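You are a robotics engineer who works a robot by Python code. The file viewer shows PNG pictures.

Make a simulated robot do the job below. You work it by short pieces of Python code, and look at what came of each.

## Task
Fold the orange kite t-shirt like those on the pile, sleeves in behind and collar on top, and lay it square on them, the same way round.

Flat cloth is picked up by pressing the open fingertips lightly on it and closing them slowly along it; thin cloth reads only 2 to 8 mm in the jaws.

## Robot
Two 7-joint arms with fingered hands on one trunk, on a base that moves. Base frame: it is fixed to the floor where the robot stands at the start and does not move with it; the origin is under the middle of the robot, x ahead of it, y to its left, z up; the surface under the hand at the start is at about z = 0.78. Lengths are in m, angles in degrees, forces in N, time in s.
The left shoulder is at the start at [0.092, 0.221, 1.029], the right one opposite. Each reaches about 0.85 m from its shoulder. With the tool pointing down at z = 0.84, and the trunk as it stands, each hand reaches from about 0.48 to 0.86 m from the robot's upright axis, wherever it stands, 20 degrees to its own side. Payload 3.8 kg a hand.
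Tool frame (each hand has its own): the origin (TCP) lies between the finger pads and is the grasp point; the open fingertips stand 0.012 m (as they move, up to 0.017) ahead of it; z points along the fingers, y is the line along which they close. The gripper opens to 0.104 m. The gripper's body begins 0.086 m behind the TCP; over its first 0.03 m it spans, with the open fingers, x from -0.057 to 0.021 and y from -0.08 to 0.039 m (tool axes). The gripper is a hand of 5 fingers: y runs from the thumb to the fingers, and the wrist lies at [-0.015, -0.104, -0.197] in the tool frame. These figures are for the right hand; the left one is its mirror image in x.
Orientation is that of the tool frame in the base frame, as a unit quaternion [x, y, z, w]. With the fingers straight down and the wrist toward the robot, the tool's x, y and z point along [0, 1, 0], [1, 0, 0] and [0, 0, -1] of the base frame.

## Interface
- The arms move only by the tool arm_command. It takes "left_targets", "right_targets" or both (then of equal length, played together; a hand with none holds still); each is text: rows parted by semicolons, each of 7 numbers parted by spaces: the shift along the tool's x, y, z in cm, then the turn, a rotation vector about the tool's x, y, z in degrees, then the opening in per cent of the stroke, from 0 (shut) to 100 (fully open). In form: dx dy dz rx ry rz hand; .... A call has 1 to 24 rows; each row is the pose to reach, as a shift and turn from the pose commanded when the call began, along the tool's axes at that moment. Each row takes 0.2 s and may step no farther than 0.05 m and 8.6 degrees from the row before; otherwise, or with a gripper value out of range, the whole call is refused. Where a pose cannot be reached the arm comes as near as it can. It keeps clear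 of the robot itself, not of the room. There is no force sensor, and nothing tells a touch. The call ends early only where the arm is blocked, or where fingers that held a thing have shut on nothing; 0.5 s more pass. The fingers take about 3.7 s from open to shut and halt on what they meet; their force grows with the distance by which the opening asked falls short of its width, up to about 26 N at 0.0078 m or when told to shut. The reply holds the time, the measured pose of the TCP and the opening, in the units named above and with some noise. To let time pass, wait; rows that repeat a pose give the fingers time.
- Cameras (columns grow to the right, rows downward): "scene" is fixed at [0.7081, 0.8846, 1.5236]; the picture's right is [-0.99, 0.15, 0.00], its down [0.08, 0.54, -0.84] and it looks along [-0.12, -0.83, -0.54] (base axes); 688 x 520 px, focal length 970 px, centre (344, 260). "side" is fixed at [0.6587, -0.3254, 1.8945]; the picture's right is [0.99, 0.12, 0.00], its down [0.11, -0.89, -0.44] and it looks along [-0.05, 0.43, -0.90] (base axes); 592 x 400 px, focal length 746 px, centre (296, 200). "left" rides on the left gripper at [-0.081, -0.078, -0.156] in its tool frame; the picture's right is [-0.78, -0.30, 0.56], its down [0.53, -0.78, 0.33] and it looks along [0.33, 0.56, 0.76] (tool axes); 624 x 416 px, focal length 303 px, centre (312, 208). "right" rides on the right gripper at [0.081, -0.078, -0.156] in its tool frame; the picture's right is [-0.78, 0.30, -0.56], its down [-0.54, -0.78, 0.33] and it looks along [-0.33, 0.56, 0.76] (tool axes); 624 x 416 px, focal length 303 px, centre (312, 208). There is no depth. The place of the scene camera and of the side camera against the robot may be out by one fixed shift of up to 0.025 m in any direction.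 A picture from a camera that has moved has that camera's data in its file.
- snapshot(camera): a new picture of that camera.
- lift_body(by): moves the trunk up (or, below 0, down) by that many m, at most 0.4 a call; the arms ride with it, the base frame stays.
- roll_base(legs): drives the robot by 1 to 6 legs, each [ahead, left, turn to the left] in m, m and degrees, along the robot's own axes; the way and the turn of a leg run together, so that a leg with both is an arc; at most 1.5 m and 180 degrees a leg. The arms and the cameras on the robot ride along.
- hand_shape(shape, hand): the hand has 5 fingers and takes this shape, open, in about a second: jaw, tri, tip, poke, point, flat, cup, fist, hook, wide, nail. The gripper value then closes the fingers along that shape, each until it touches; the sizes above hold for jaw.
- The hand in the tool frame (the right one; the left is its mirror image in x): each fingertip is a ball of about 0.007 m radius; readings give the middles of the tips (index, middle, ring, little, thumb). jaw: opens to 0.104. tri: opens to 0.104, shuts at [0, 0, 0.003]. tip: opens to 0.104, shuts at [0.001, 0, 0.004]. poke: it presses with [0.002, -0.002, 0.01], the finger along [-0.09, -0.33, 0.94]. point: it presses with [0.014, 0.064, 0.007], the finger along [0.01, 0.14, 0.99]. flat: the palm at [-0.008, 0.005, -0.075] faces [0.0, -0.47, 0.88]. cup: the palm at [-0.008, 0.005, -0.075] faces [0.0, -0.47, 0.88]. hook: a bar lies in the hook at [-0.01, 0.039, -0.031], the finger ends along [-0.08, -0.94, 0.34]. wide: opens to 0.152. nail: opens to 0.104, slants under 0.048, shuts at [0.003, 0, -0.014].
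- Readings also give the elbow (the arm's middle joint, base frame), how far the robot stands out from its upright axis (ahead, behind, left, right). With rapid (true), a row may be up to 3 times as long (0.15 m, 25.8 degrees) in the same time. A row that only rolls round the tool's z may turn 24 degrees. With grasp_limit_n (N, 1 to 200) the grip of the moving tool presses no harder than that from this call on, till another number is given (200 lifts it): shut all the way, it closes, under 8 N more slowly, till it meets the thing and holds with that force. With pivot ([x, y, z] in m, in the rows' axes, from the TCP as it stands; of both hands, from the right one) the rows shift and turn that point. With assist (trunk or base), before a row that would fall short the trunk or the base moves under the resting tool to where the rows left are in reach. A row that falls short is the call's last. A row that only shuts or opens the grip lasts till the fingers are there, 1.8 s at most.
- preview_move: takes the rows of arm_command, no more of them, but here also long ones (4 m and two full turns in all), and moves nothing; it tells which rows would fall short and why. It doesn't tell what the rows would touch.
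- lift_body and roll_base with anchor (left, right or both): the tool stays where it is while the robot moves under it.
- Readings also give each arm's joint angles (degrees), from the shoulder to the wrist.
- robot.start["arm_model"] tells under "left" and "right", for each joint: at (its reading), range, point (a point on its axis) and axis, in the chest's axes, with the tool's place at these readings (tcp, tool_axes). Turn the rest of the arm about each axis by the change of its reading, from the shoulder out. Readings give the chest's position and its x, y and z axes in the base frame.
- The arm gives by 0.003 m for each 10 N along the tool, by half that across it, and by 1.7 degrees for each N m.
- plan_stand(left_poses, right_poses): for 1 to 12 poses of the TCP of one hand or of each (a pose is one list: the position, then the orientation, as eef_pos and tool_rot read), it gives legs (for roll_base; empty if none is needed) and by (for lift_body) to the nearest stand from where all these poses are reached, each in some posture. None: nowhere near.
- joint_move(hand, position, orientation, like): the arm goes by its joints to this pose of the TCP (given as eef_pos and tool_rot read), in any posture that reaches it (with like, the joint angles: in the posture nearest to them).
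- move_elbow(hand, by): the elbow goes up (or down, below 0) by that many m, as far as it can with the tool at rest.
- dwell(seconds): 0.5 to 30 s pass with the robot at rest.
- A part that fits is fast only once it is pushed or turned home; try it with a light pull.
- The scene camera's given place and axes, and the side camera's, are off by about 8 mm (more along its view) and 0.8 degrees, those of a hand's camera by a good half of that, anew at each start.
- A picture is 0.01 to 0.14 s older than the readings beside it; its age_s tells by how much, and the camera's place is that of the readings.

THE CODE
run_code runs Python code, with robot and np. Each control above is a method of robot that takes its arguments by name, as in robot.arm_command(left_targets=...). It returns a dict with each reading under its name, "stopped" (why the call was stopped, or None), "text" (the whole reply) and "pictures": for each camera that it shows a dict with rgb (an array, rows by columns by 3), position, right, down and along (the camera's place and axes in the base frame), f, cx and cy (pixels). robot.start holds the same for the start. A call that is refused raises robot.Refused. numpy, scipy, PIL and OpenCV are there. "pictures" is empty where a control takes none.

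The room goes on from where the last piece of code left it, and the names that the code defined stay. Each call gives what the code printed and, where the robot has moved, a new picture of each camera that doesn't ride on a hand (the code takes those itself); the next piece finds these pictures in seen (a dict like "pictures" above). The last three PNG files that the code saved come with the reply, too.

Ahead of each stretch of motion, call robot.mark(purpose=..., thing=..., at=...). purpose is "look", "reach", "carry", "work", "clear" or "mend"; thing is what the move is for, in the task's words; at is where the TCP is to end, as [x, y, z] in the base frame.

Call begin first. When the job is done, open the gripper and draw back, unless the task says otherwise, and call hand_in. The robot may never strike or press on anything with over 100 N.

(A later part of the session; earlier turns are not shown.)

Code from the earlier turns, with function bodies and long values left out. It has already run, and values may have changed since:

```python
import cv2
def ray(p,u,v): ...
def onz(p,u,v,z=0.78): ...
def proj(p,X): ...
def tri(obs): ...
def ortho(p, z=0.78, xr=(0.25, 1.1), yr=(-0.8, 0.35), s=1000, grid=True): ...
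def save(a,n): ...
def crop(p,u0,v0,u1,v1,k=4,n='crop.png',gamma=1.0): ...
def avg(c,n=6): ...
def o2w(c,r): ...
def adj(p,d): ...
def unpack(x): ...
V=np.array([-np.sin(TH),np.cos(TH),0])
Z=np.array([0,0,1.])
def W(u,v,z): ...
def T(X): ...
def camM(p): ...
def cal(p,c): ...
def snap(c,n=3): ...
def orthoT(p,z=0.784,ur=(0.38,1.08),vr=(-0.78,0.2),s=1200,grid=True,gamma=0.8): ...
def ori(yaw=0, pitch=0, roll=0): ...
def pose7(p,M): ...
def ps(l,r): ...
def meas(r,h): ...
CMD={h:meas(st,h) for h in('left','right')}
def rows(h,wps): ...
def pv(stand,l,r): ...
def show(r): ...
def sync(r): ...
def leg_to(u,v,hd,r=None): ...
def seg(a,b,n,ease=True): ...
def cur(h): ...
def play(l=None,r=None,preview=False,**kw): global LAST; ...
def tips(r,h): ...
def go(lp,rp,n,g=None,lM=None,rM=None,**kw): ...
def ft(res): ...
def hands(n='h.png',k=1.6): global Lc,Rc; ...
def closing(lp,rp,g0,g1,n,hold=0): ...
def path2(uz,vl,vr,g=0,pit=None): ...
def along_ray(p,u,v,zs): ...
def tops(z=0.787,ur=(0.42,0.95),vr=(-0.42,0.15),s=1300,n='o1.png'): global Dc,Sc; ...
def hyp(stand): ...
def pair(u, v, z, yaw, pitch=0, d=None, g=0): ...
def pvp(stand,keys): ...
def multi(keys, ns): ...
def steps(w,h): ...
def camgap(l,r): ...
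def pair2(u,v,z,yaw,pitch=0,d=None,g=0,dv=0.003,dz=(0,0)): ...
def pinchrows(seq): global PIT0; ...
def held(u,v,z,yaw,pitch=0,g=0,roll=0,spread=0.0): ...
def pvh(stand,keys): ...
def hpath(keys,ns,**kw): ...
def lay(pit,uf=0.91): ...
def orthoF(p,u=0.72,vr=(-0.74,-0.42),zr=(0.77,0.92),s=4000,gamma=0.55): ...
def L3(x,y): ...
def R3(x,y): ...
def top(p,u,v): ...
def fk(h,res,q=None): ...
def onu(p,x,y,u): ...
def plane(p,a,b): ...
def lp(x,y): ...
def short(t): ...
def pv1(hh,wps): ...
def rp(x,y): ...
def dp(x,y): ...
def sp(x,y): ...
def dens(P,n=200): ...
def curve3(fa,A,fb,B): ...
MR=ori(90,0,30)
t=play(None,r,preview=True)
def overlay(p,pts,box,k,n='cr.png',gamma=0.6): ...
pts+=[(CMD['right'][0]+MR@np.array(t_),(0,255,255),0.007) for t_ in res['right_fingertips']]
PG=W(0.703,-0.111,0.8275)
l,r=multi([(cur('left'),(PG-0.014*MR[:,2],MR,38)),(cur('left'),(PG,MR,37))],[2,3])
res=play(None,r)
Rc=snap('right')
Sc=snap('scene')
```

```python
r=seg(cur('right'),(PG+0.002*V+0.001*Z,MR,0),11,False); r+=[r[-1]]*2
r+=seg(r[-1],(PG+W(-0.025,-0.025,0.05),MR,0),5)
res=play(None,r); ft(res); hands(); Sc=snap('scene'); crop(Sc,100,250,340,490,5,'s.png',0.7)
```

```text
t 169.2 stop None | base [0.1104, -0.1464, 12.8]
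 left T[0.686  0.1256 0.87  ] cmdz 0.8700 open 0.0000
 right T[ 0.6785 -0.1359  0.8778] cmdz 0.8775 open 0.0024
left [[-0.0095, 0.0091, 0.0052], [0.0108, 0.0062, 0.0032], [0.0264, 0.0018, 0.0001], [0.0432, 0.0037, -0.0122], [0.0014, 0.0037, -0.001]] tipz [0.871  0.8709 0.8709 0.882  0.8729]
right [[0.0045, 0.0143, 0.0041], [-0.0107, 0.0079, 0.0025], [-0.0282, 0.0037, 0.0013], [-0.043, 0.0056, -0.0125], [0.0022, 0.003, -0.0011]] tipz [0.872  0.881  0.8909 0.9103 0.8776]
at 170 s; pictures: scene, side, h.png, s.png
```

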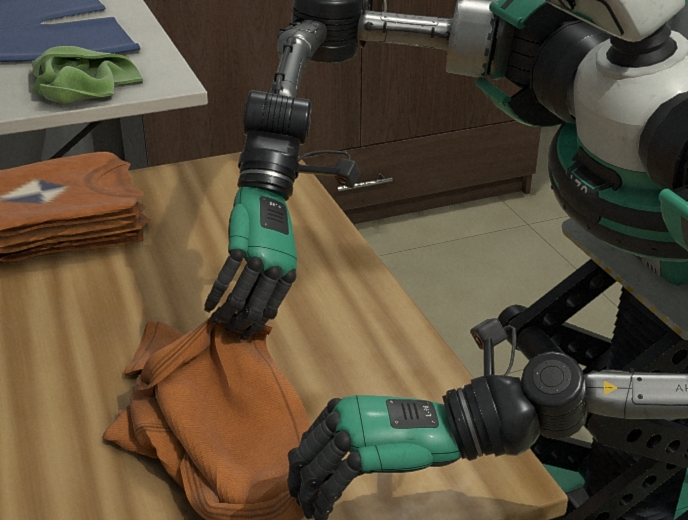

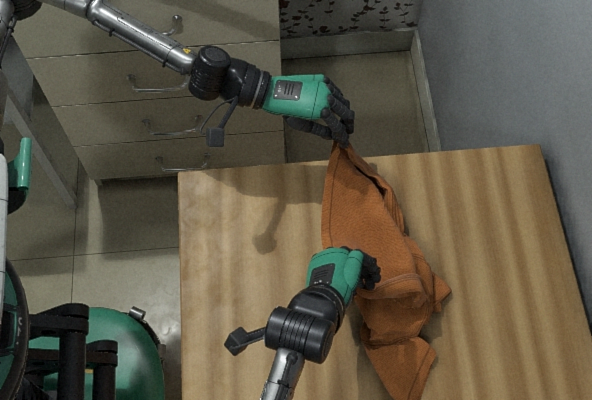

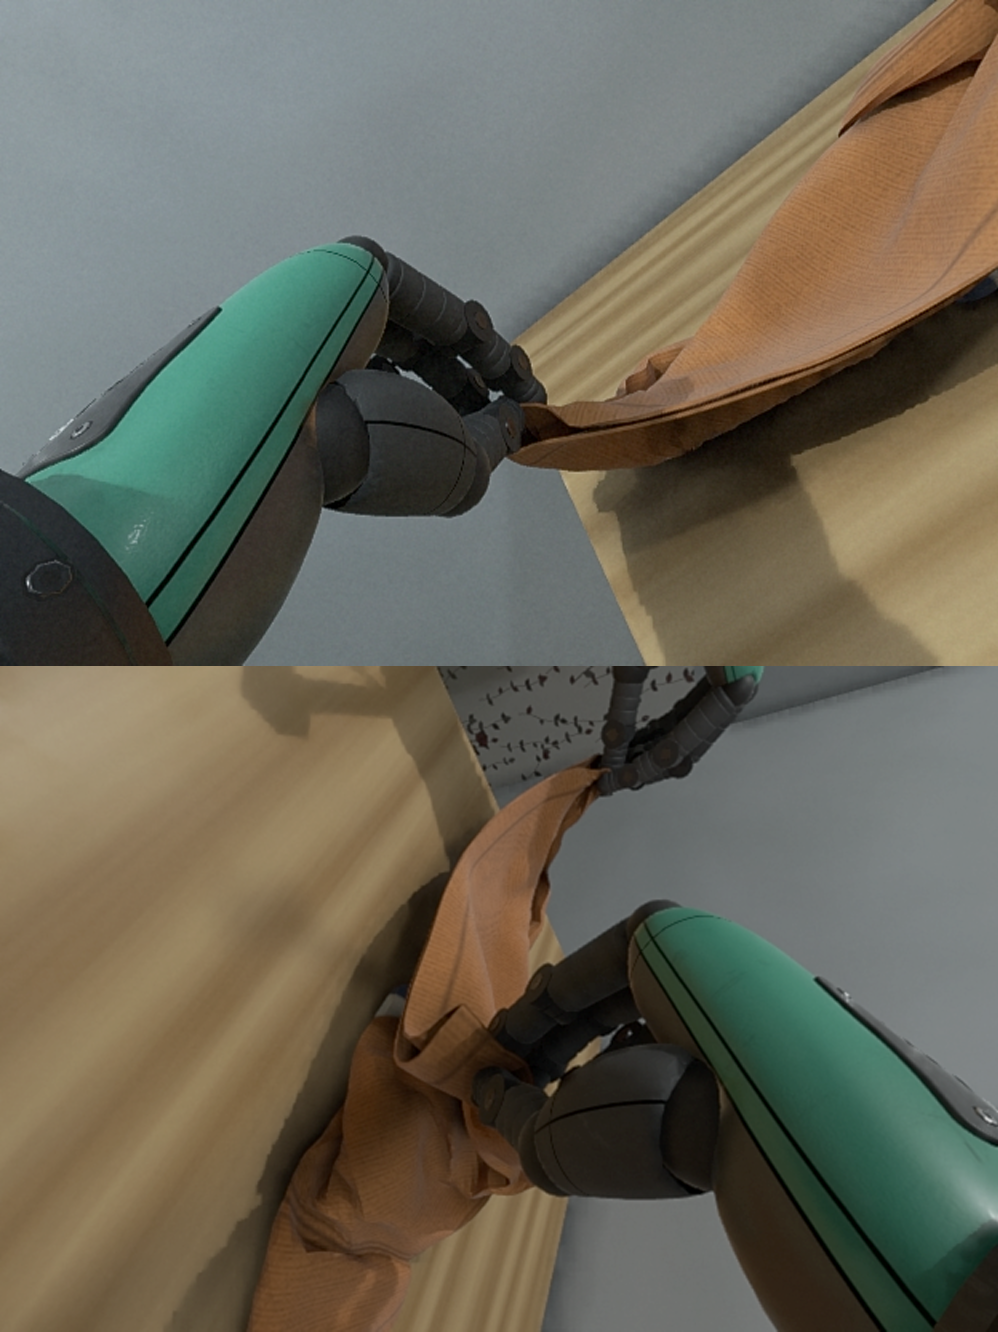

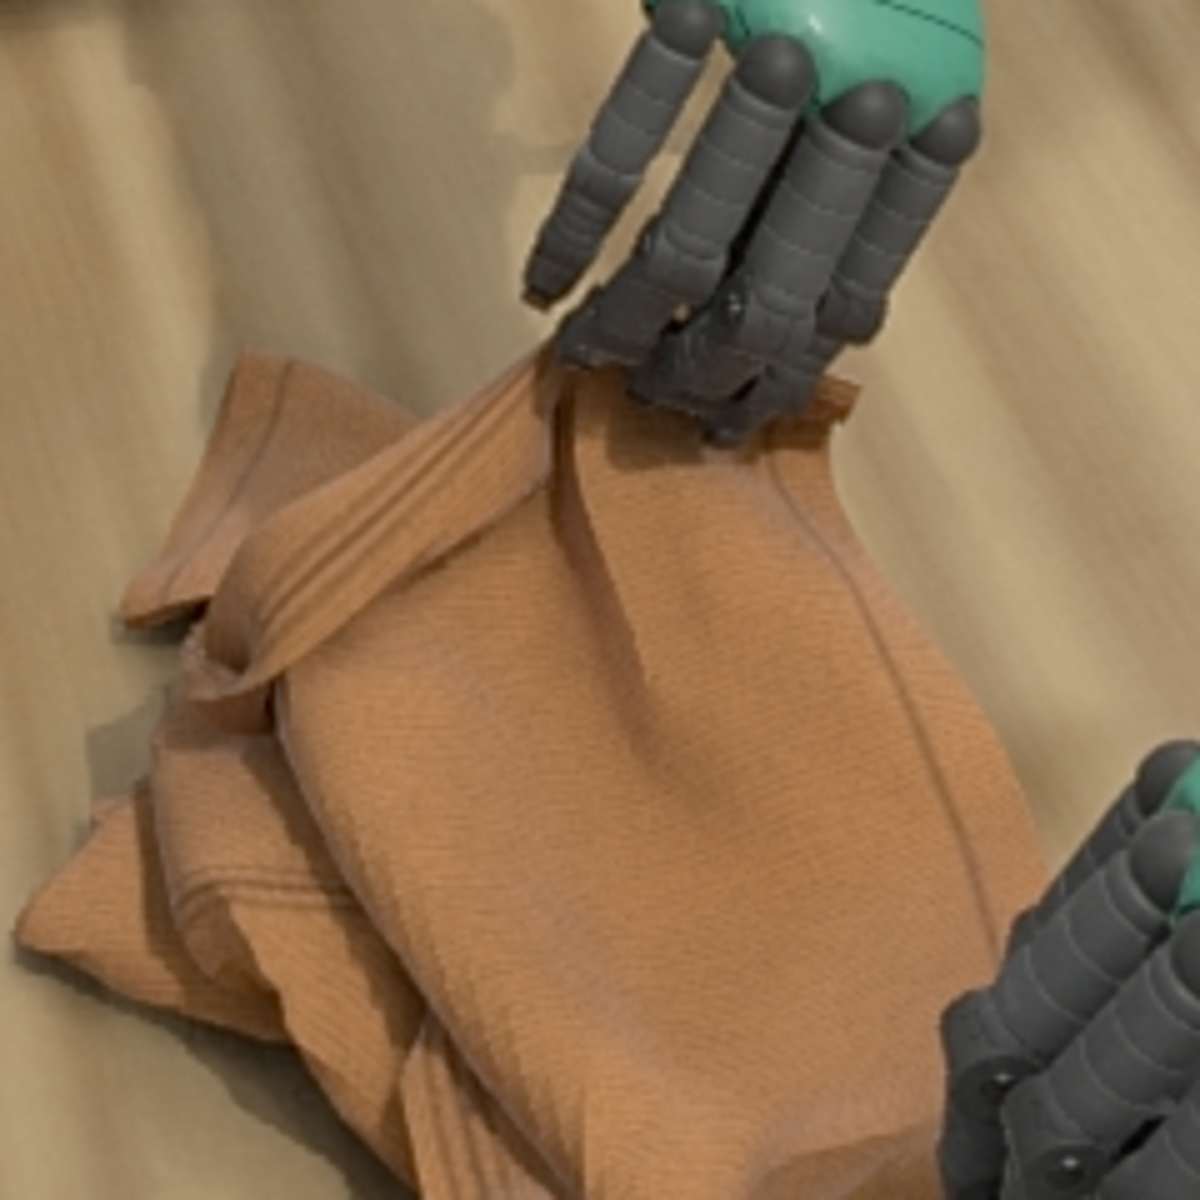

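```python
ks=[((W(0.70,0.085,0.98),ori(-10,38,0),0),(W(0.69,-0.20,0.975),ori(70,15,0),0)),
    ((W(0.73,0.02,1.14),ori(0,42,0),0),(W(0.725,-0.272,1.125),ori(35,20,-35),0)),
    ((W(0.76,-0.02,1.29),ori(10,45,0),0),(W(0.76,-0.315,1.265),ori(5,20,-60),0))]
l,r=multi(ks,[7,7,8]); print(camgap(l,r),[round(np.linalg.norm(a[0]-b[0]),3) for a,b in zip(l,r)]); t=play(l,r,preview=True)
if 'every row' in t:
    robot.mark(purpose='mend',thing='orange kite t-shirt (hang it flat by its hem)',at=[float(x) for x in ks[-1][1][0]])
    res=play(l,r); hands()
```

```text
0.29525737378902484 [np.float64(0.266), np.float64(0.27), np.float64(0.273), np.float64(0.277), np.float64(0.28), np.float64(0.283), np.float64(0.285), np.float64(0.287), np.float64(0.289), np.float64(0.29), np.float64(0.291), np.float64(0.291), np.float64(0.292), np.float64(0.292), np.float64(0.293), np.float64(0.294), np.float64(0.294), np.float64(0.295), np.float64(0.295), np.float64(0.296), np.float64(0.296), np.float64(0.296)]
every row is in reach
t 174.7 stop None | base [0.1104, -0.1464, 12.8]
 left T[ 0.7606 -0.0205  1.2905] cmdz 1.2900 open 0.0000
 right T[ 0.7598 -0.315   1.2652] cmdz 1.2650 open 0.0021
at 175 s; pictures: scene, side, h.png
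```

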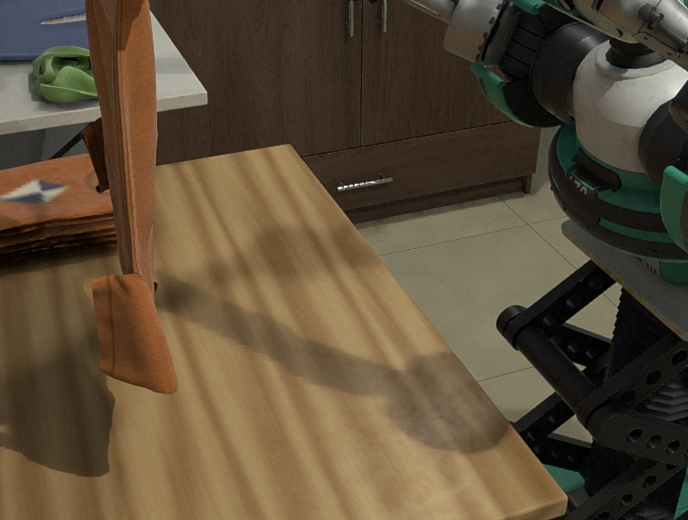

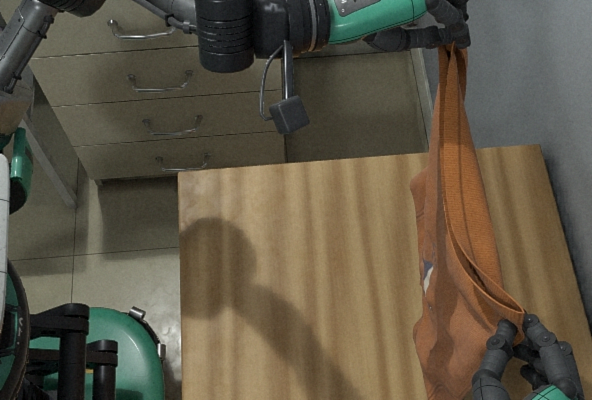

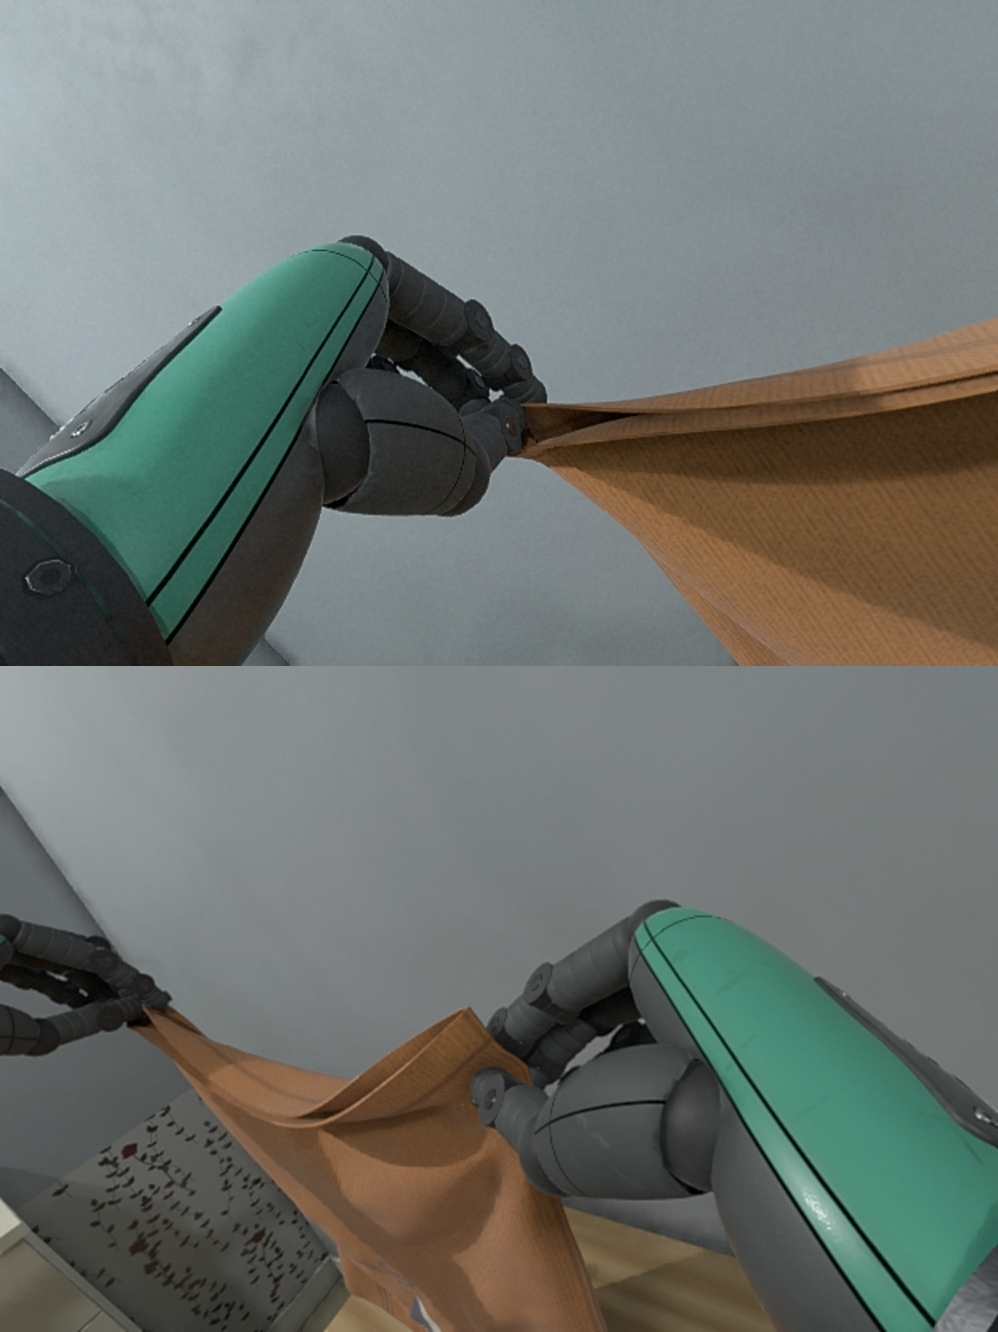

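```python
Sc=snap('scene',1); Dc=snap('side',1)
crop(Sc,60,80,220,410,4,'s.png',0.7); crop(Dc,390,20,560,400,3,'c2.png',0.7)
def pvs(stand,keys):
    f=hyp(stand)
    a=robot.preview_move(left_targets=rows('left',[f(*k_[0][:2])+(k_[0][2],) for k_ in keys]),right_targets=rows('right',[f(*k_[1][:2])+(k_[1][2],) for k_ in keys]))
    print(stand,short(a['text']))
for ub in (0.08,0.13):
  for uu in (0.86,0.89,0.92):
    print(uu,end=' '); pvs((ub,-0.17,0),[((W(uu,-0.017,1.26),ori(5,55,0),0),(W(uu,-0.32,1.235),ori(-15,30,-55),0))])
```

```text
0.86 (0.08, -0.17, 0) every row is in reach
0.89 (0.08, -0.17, 0) every row is in reach
0.92 (0.08, -0.17, 0) every row is in reach
0.86 (0.13, -0.17, 0) every row is in reach
0.89 (0.13, -0.17, 0) every row is in reach
0.92 (0.13, -0.17, 0) every row is in reach
at 177 s; pictures: scene, side, s.png, c2.png
```

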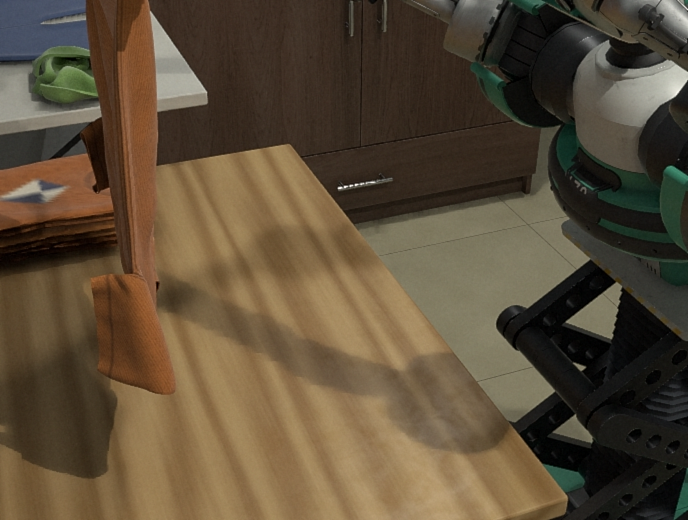

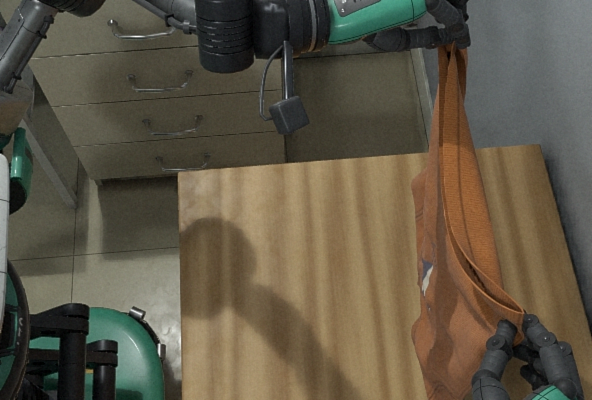

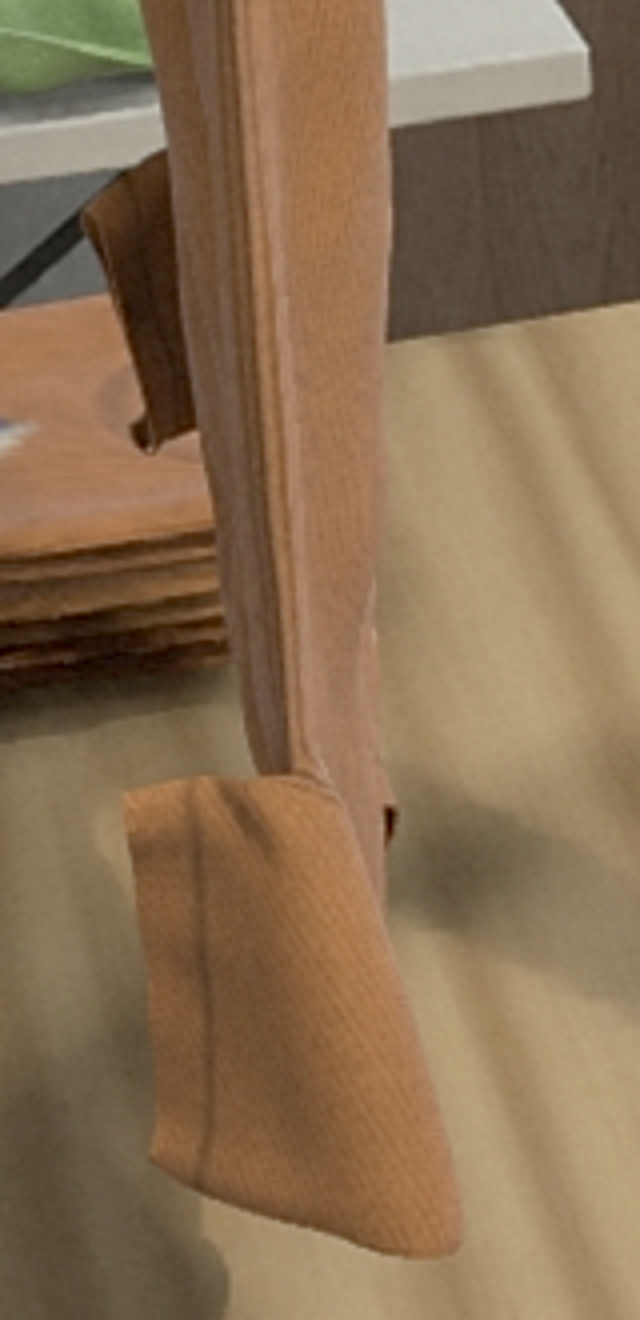

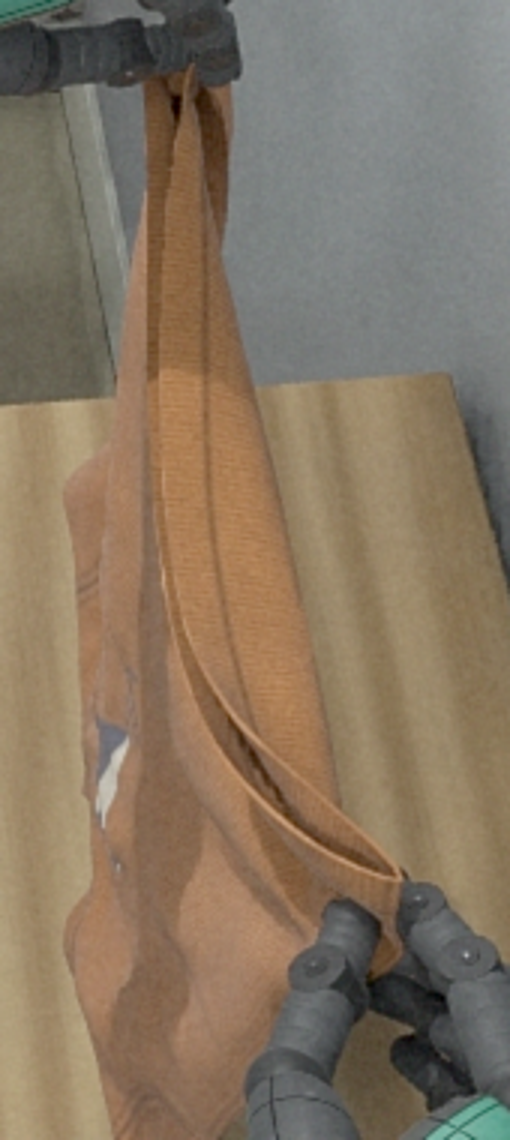

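```python
def laykeys(u0,u1,pl=8,yl=-20):
    return [((W(u0,-0.015,1.24),ori(5,58,0),0),(W(u0,-0.322,1.215),ori(-20,30,-55),0)),
            ((W(u0-0.15,-0.015,1.09),ori(0,45,0),0),(W(u0-0.135,-0.322,1.07),ori(10,25,-45),0)),
            ((W(u0-0.30,-0.015,0.94),ori(-10,28,0),0),(W(u0-0.275,-0.322,0.93),ori(45,28,-25),0)),
            ((W(u1,-0.015,0.803),ori(yl,pl,0),0),(W(u1+0.03,-0.322,0.803),ori(80,30,-5),0))]
for ub,u0,u1,pl,yl in [(0.08,0.93,0.49,8,-20),(0.08,0.93,0.49,20,-45),(0.04,0.92,0.49,8,-20),(0.04,0.92,0.49,20,-45),(0.02,0.91,0.49,15,-20),(0.05,0.93,0.50,15,-35)]:
    print(u0,u1,pl,yl,end=' '); pvs((ub,-0.17,0),laykeys(u0,u1,pl,yl))
```

```text
0.93 0.49 8 -20 (0.08, -0.17, 0) left hand would fall short: row 4 (row 4: joint 4 at its end (1 is at the shoulder); short by 0.122 m and 13.0 degrees; the last pose is in reach with the trunk moved by 
0.93 0.49 20 -45 (0.08, -0.17, 0) left hand would fall short: row 4 (row 4: joint 4 at its end (1 is at the shoulder); short by 0.119 m and 21.0 degrees; the last pose is in reach with the trunk moved by 
0.92 0.49 8 -20 (0.04, -0.17, 0) left hand would fall short: row 4 (row 4: joint 4 at its end (1 is at the shoulder); short by 0.011 m and 1.0 degrees; the last pose is in reach with the trunk moved by 0 | right hand would fall short: row 1 (row 1: the arm is stretched; short by 0.037 m and 5.0 degrees; another posture of the arm reaches the last pose; with assist the robot
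0.92 0.49 20 -45 (0.04, -0.17, 0) right hand would fall short: row 1 (row 1: the arm is stretched; short by 0.037 m and 5.0 degrees; another posture of the arm reaches the last pose; with assist the robot
0.91 0.49 15 -20 (0.02, -0.17, 0) right hand would fall short: row 1, 2 (row 1: the arm is stretched; short by 0.054 m and 7.0 degrees; another posture of the arm reaches the last pose; with assist the ro
0.93 0.5 15 -35 (0.05, -0.17, 0) right hand would fall short: row 1 (row 1: the arm is stretched; short by 0.037 m and 5.0 degrees; another posture of the arm reaches the last pose; with assist the robot
at 177 s; pictures: scene, side
```

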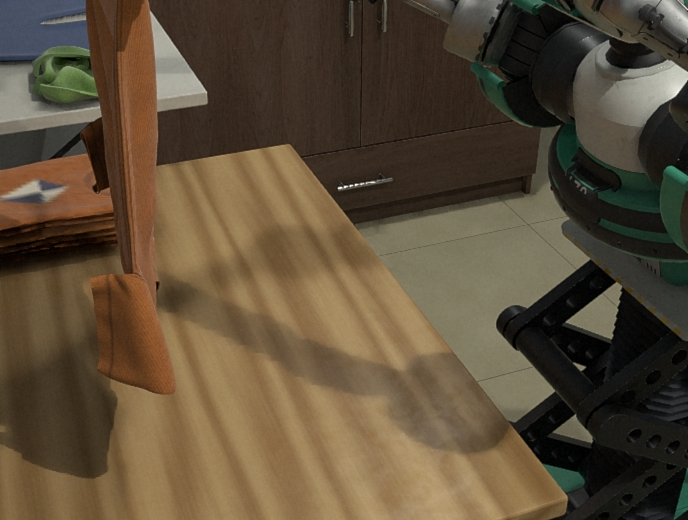

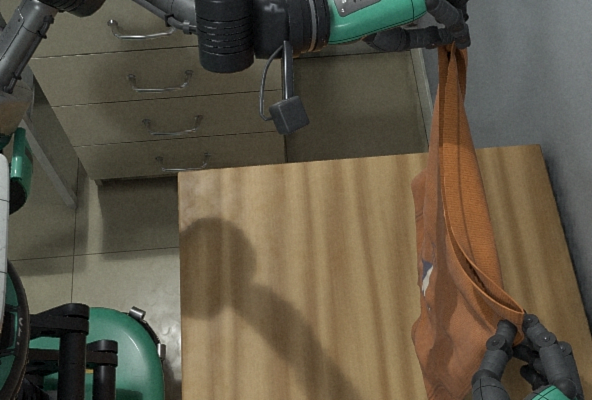

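```python
def foldkeys(uh,vc,side,yf=70,rf=20,yn=80):
    # side=+1: left side; far hand = own side
    ks=[]
    for wt,wh,zt,zh in [(0.25,0.155,0.86,0.86),(0.25,0.155,0.788,0.788),(0.09,0.09,0.92,0.85),(-0.06,0.035,0.815,0.805)]:
        far=(W(uh+0.335,vc+side*wt,zt),ori(-side*yf,3,-side*rf),0)
        near=(W(uh+0.015,vc+side*wh,zh),ori(side*yn,3,0),0)
        ks.append((far,near) if side>0 else (near,far))
    return ks
for ub in (0.05,0.09,0.13):
  for side in (1,-1):
    print('side',side,end=' '); pvs((ub,-0.17,0),foldkeys(0.48,-0.17,side))
```

```text
side 1 (0.05, -0.17, 0) every row is in reach
side -1 (0.05, -0.17, 0) every row is in reach
side 1 (0.09, -0.17, 0) every row is in reach
side -1 (0.09, -0.17, 0) every row is in reach
side 1 (0.13, -0.17, 0) every row is in reach
side -1 (0.13, -0.17, 0) every row is in reach
at 177 s; pictures: scene, side
```

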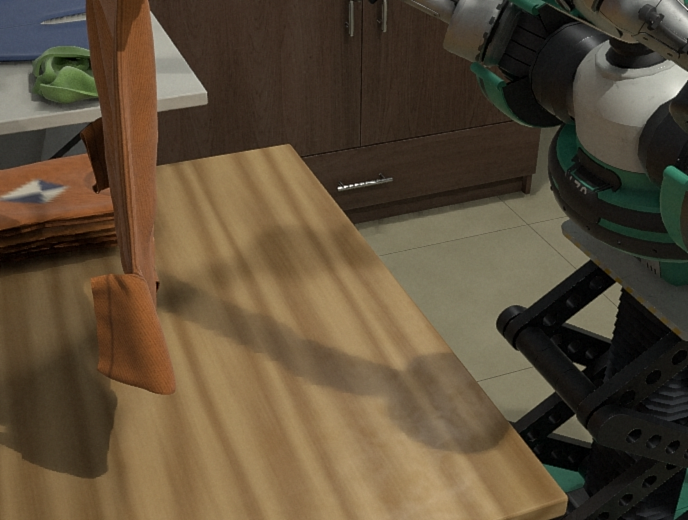

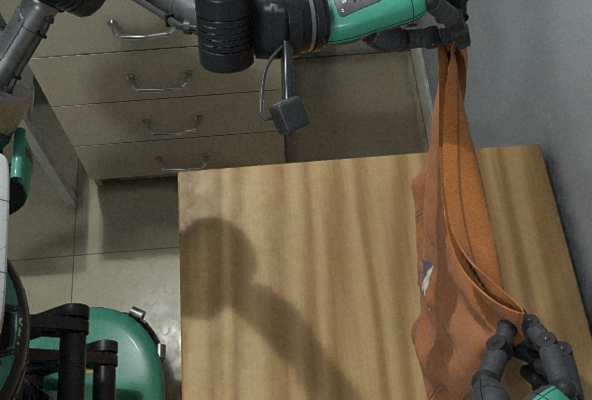

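```python
ks=[((W(0.85,-0.018,1.288),ori(8,52,0),0),(W(0.85,-0.319,1.263),ori(-10,25,-58),0)),
    ((W(0.935,-0.016,1.262),ori(5,60,0),0),(W(0.925,-0.321,1.237),ori(-25,32,-55),0)),
    ((W(0.91,-0.016,1.215),ori(5,58,0),0),(W(0.905,-0.321,1.192),ori(-20,32,-55),0)),
    ((W(0.80,-0.016,1.11),ori(0,46,0),0),(W(0.81,-0.321,1.09),ori(10,26,-45),0)),
    ((W(0.68,-0.016,0.985),ori(-8,33,0),0),(W(0.70,-0.321,0.97),ori(38,27,-30),0))]
l,r=multi(ks,[4,6,3,5,6]); print(max(np.linalg.norm(a[0]-b[0]) for a,b in zip(l,r))); t=play(l,r,preview=True)
if 'every row' in t:
    robot.mark(purpose='mend',thing='orange kite t-shirt (lay it flat, face down)',at=[float(x) for x in W(0.495,-0.016,0.80)])
    res=play(l,r); tops(0.787,(0.42,1.04),(-0.5,0.15),1100)
```

```text
0.3061862178478973
every row is in reach
t 181.9 stop None | base [0.1104, -0.1464, 12.8]
 left T[ 0.6804 -0.0159  0.9848] cmdz 0.9850 open 0.0000
 right T[ 0.6998 -0.3209  0.9697] cmdz 0.9700 open 0.0021
at 182 s; pictures: scene, side, o1.png
```

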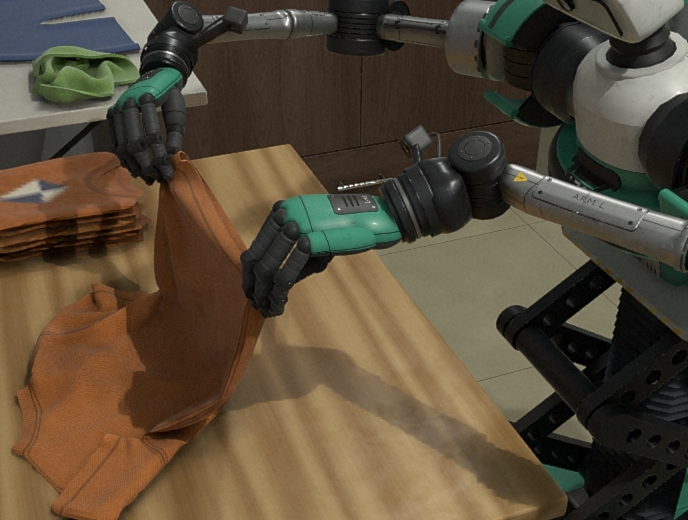

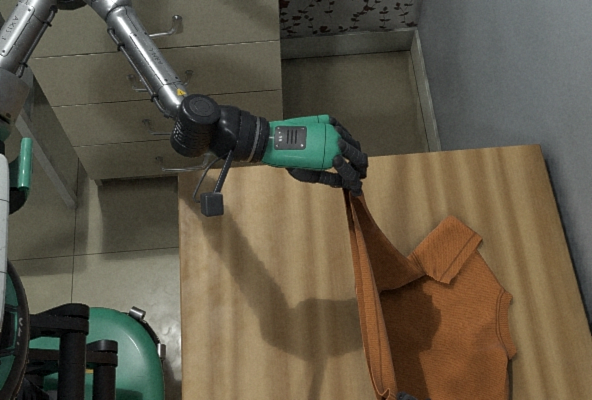

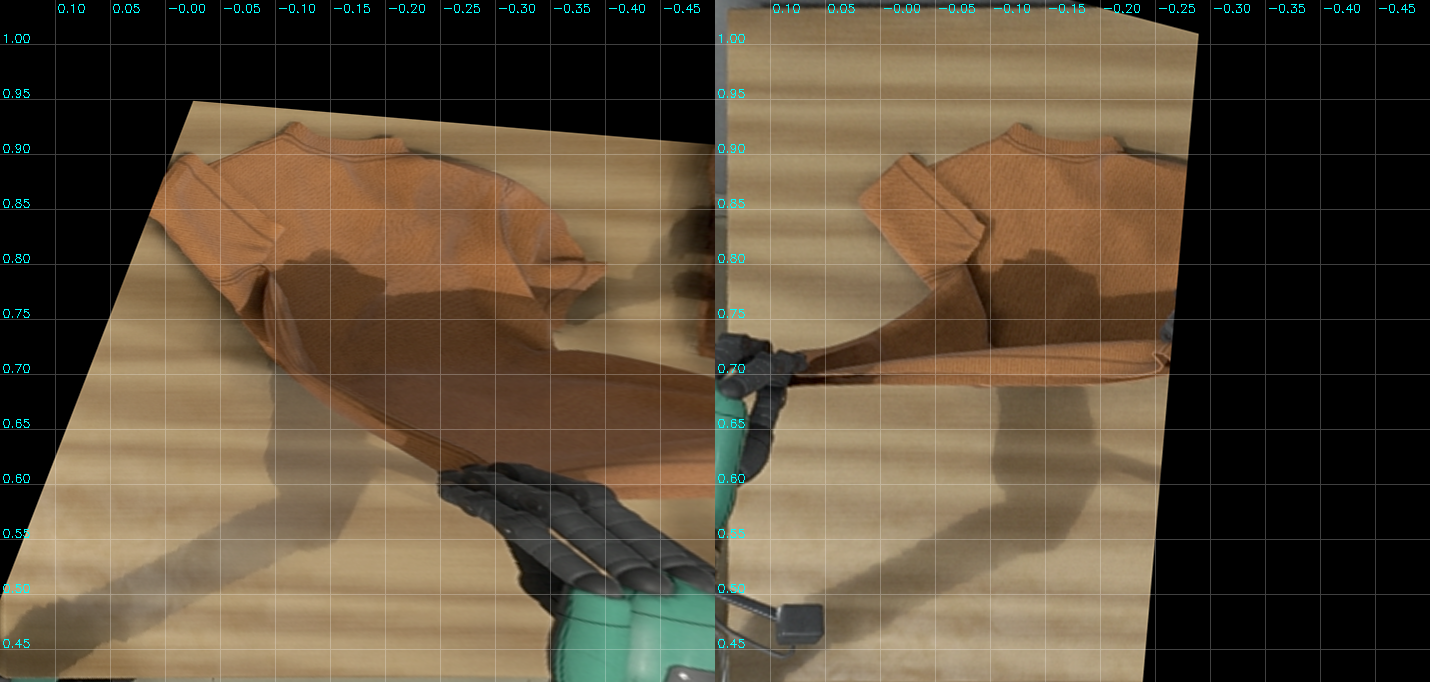

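```python
crop(Sc,10,240,230,520,5,'s.png',0.7); crop(Dc,340,180,540,400,5,'c2.png',0.7); hands()
```

```text
at 183 s; pictures: s.png, c2.png, h.png
```

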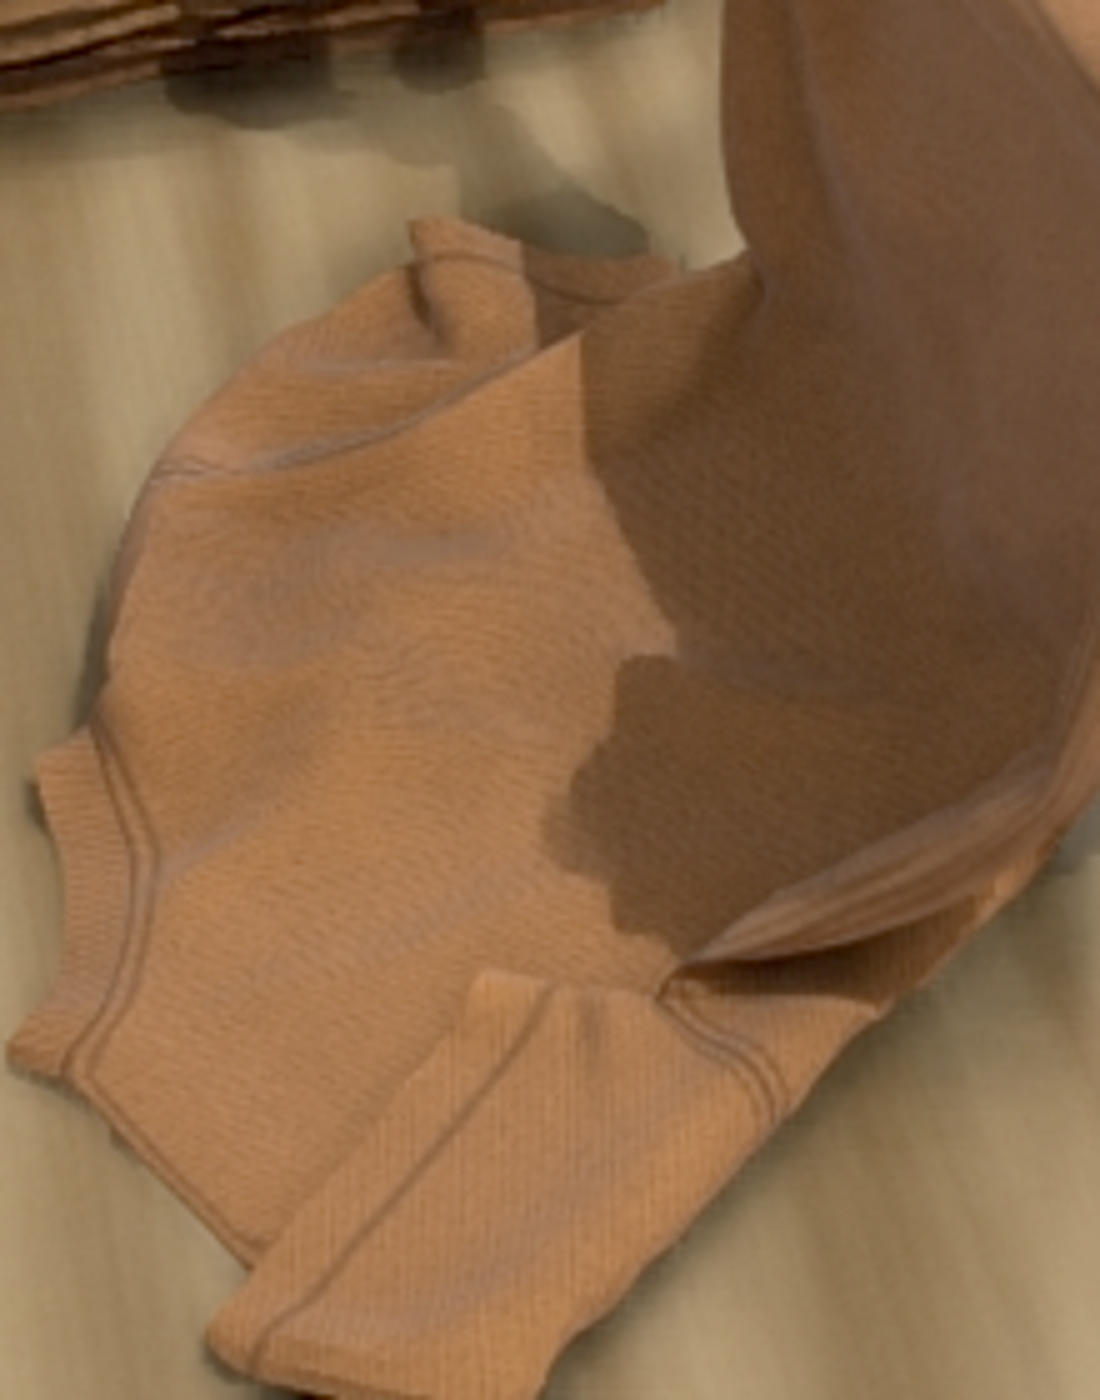

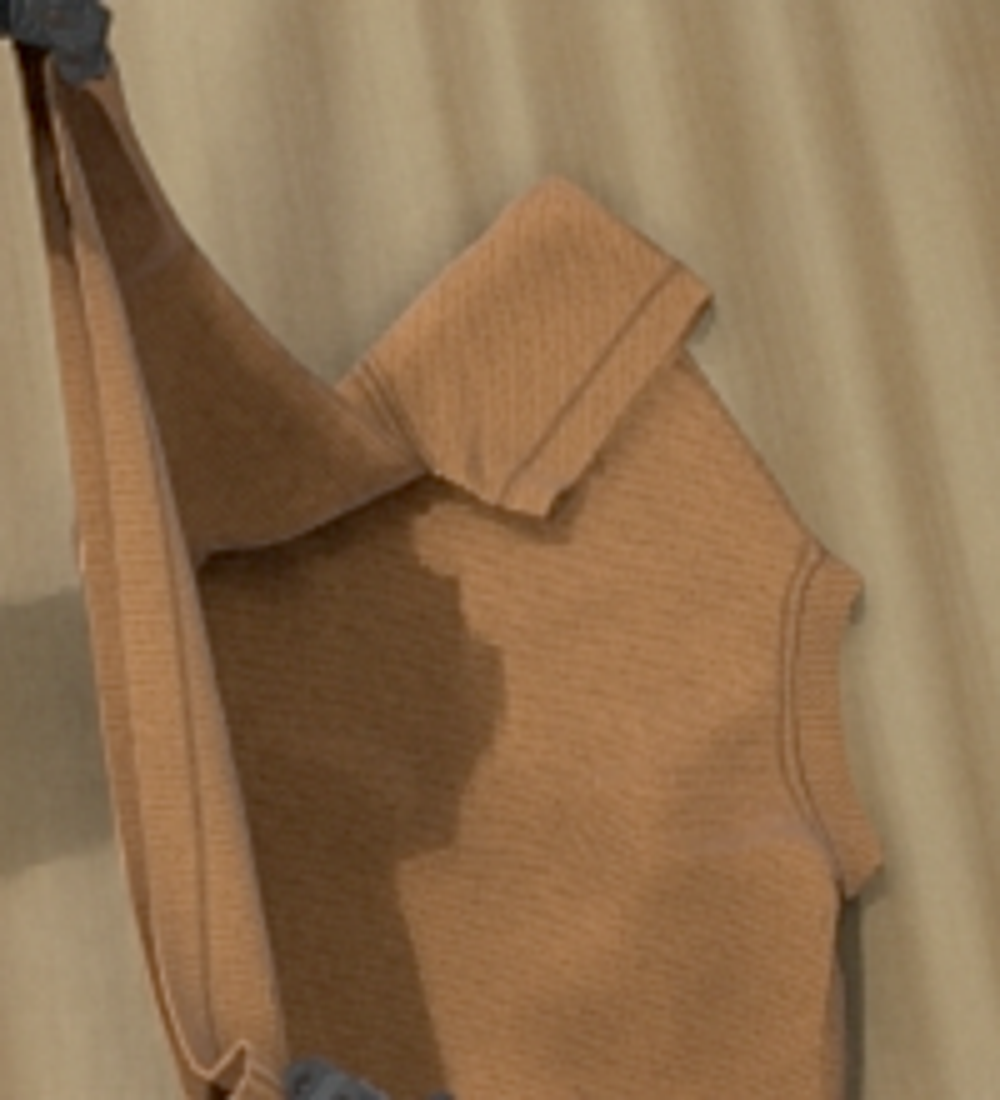

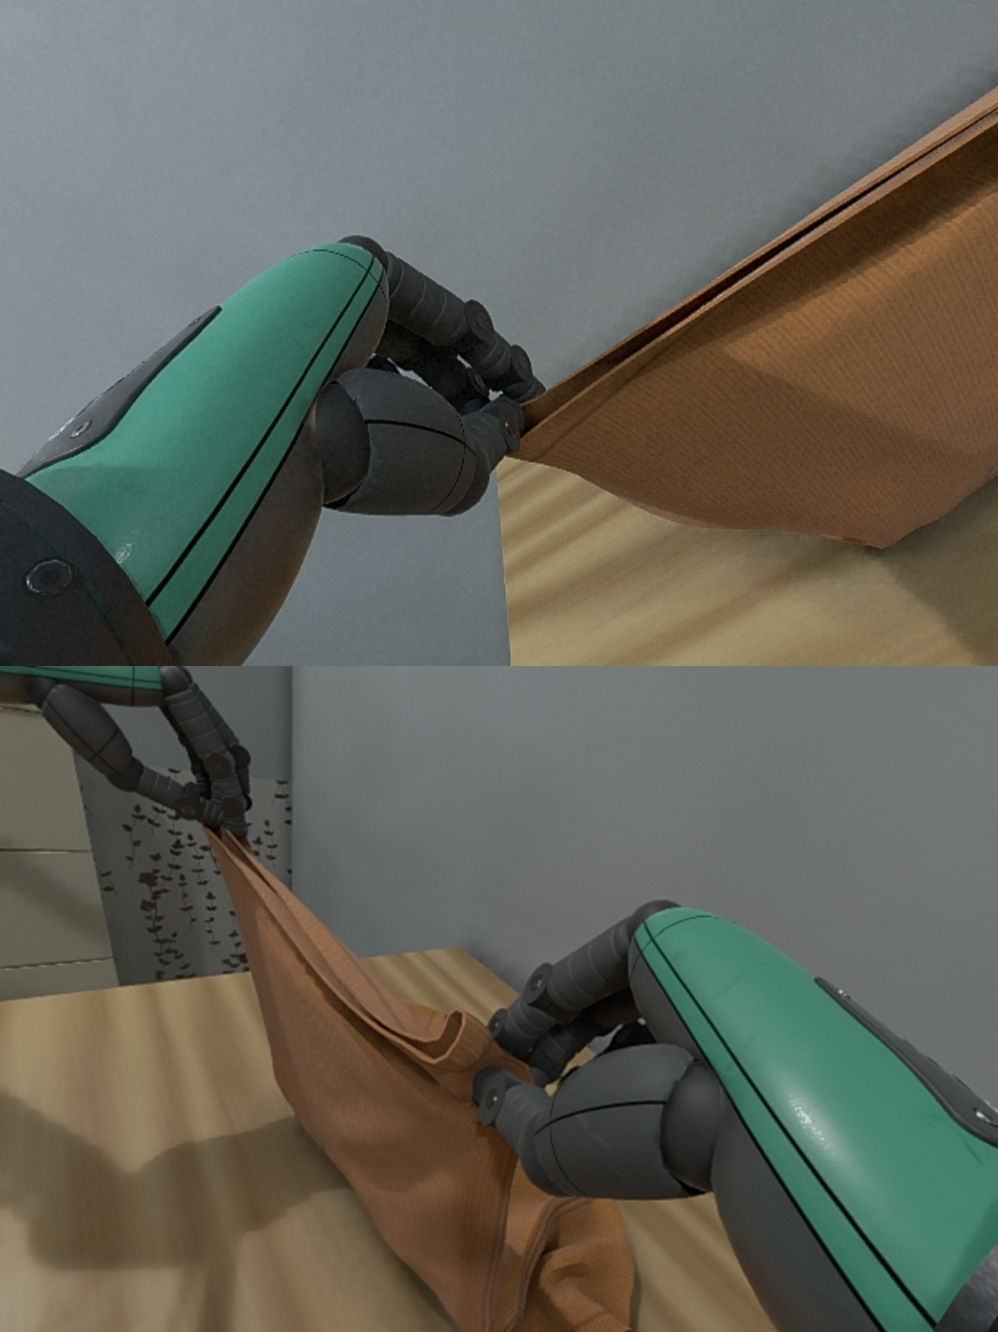

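```python
LAST=robot.roll_base(legs=[leg_to(0.04,-0.17,0)]); sync(LAST); show(LAST)
ks=[((W(0.565,-0.018,0.885),ori(-20,25,0),0),(W(0.59,-0.319,0.88),ori(60,29,-15),0)),
    ((W(0.492,-0.018,0.806),ori(-38,20,0),0),(W(0.52,-0.319,0.806),ori(80,30,-5),0))]
l,r=multi(ks,[5,6]); print(max(np.linalg.norm(a[0]-b[0]) for a,b in zip(l,r))); t=play(l,r,preview=True)
if 'every row' in t:
    res=play(l,r); tops(0.787,(0.42,1.04),(-0.5,0.15),1100); hands()
```

```text
t 184.3 stop None | base [0.0751, -0.1553, 13.1]
 left T[ 0.6468 -0.0199  0.9841] cmdz 0.9841 open 0.0000
 right T[ 0.6654 -0.3253  0.969 ] cmdz 0.9690 open 0.0021
0.30512110684205407
every row is in reach
t 187.2 stop None | base [0.0751, -0.1552, 13.1]
 left T[ 0.4916 -0.0179  0.8071] cmdz 0.8060 open 0.0000
 right T[ 0.5194 -0.3193  0.806 ] cmdz 0.8060 open 0.0021
at 187 s; pictures: scene, side, o1.png, h.png
```

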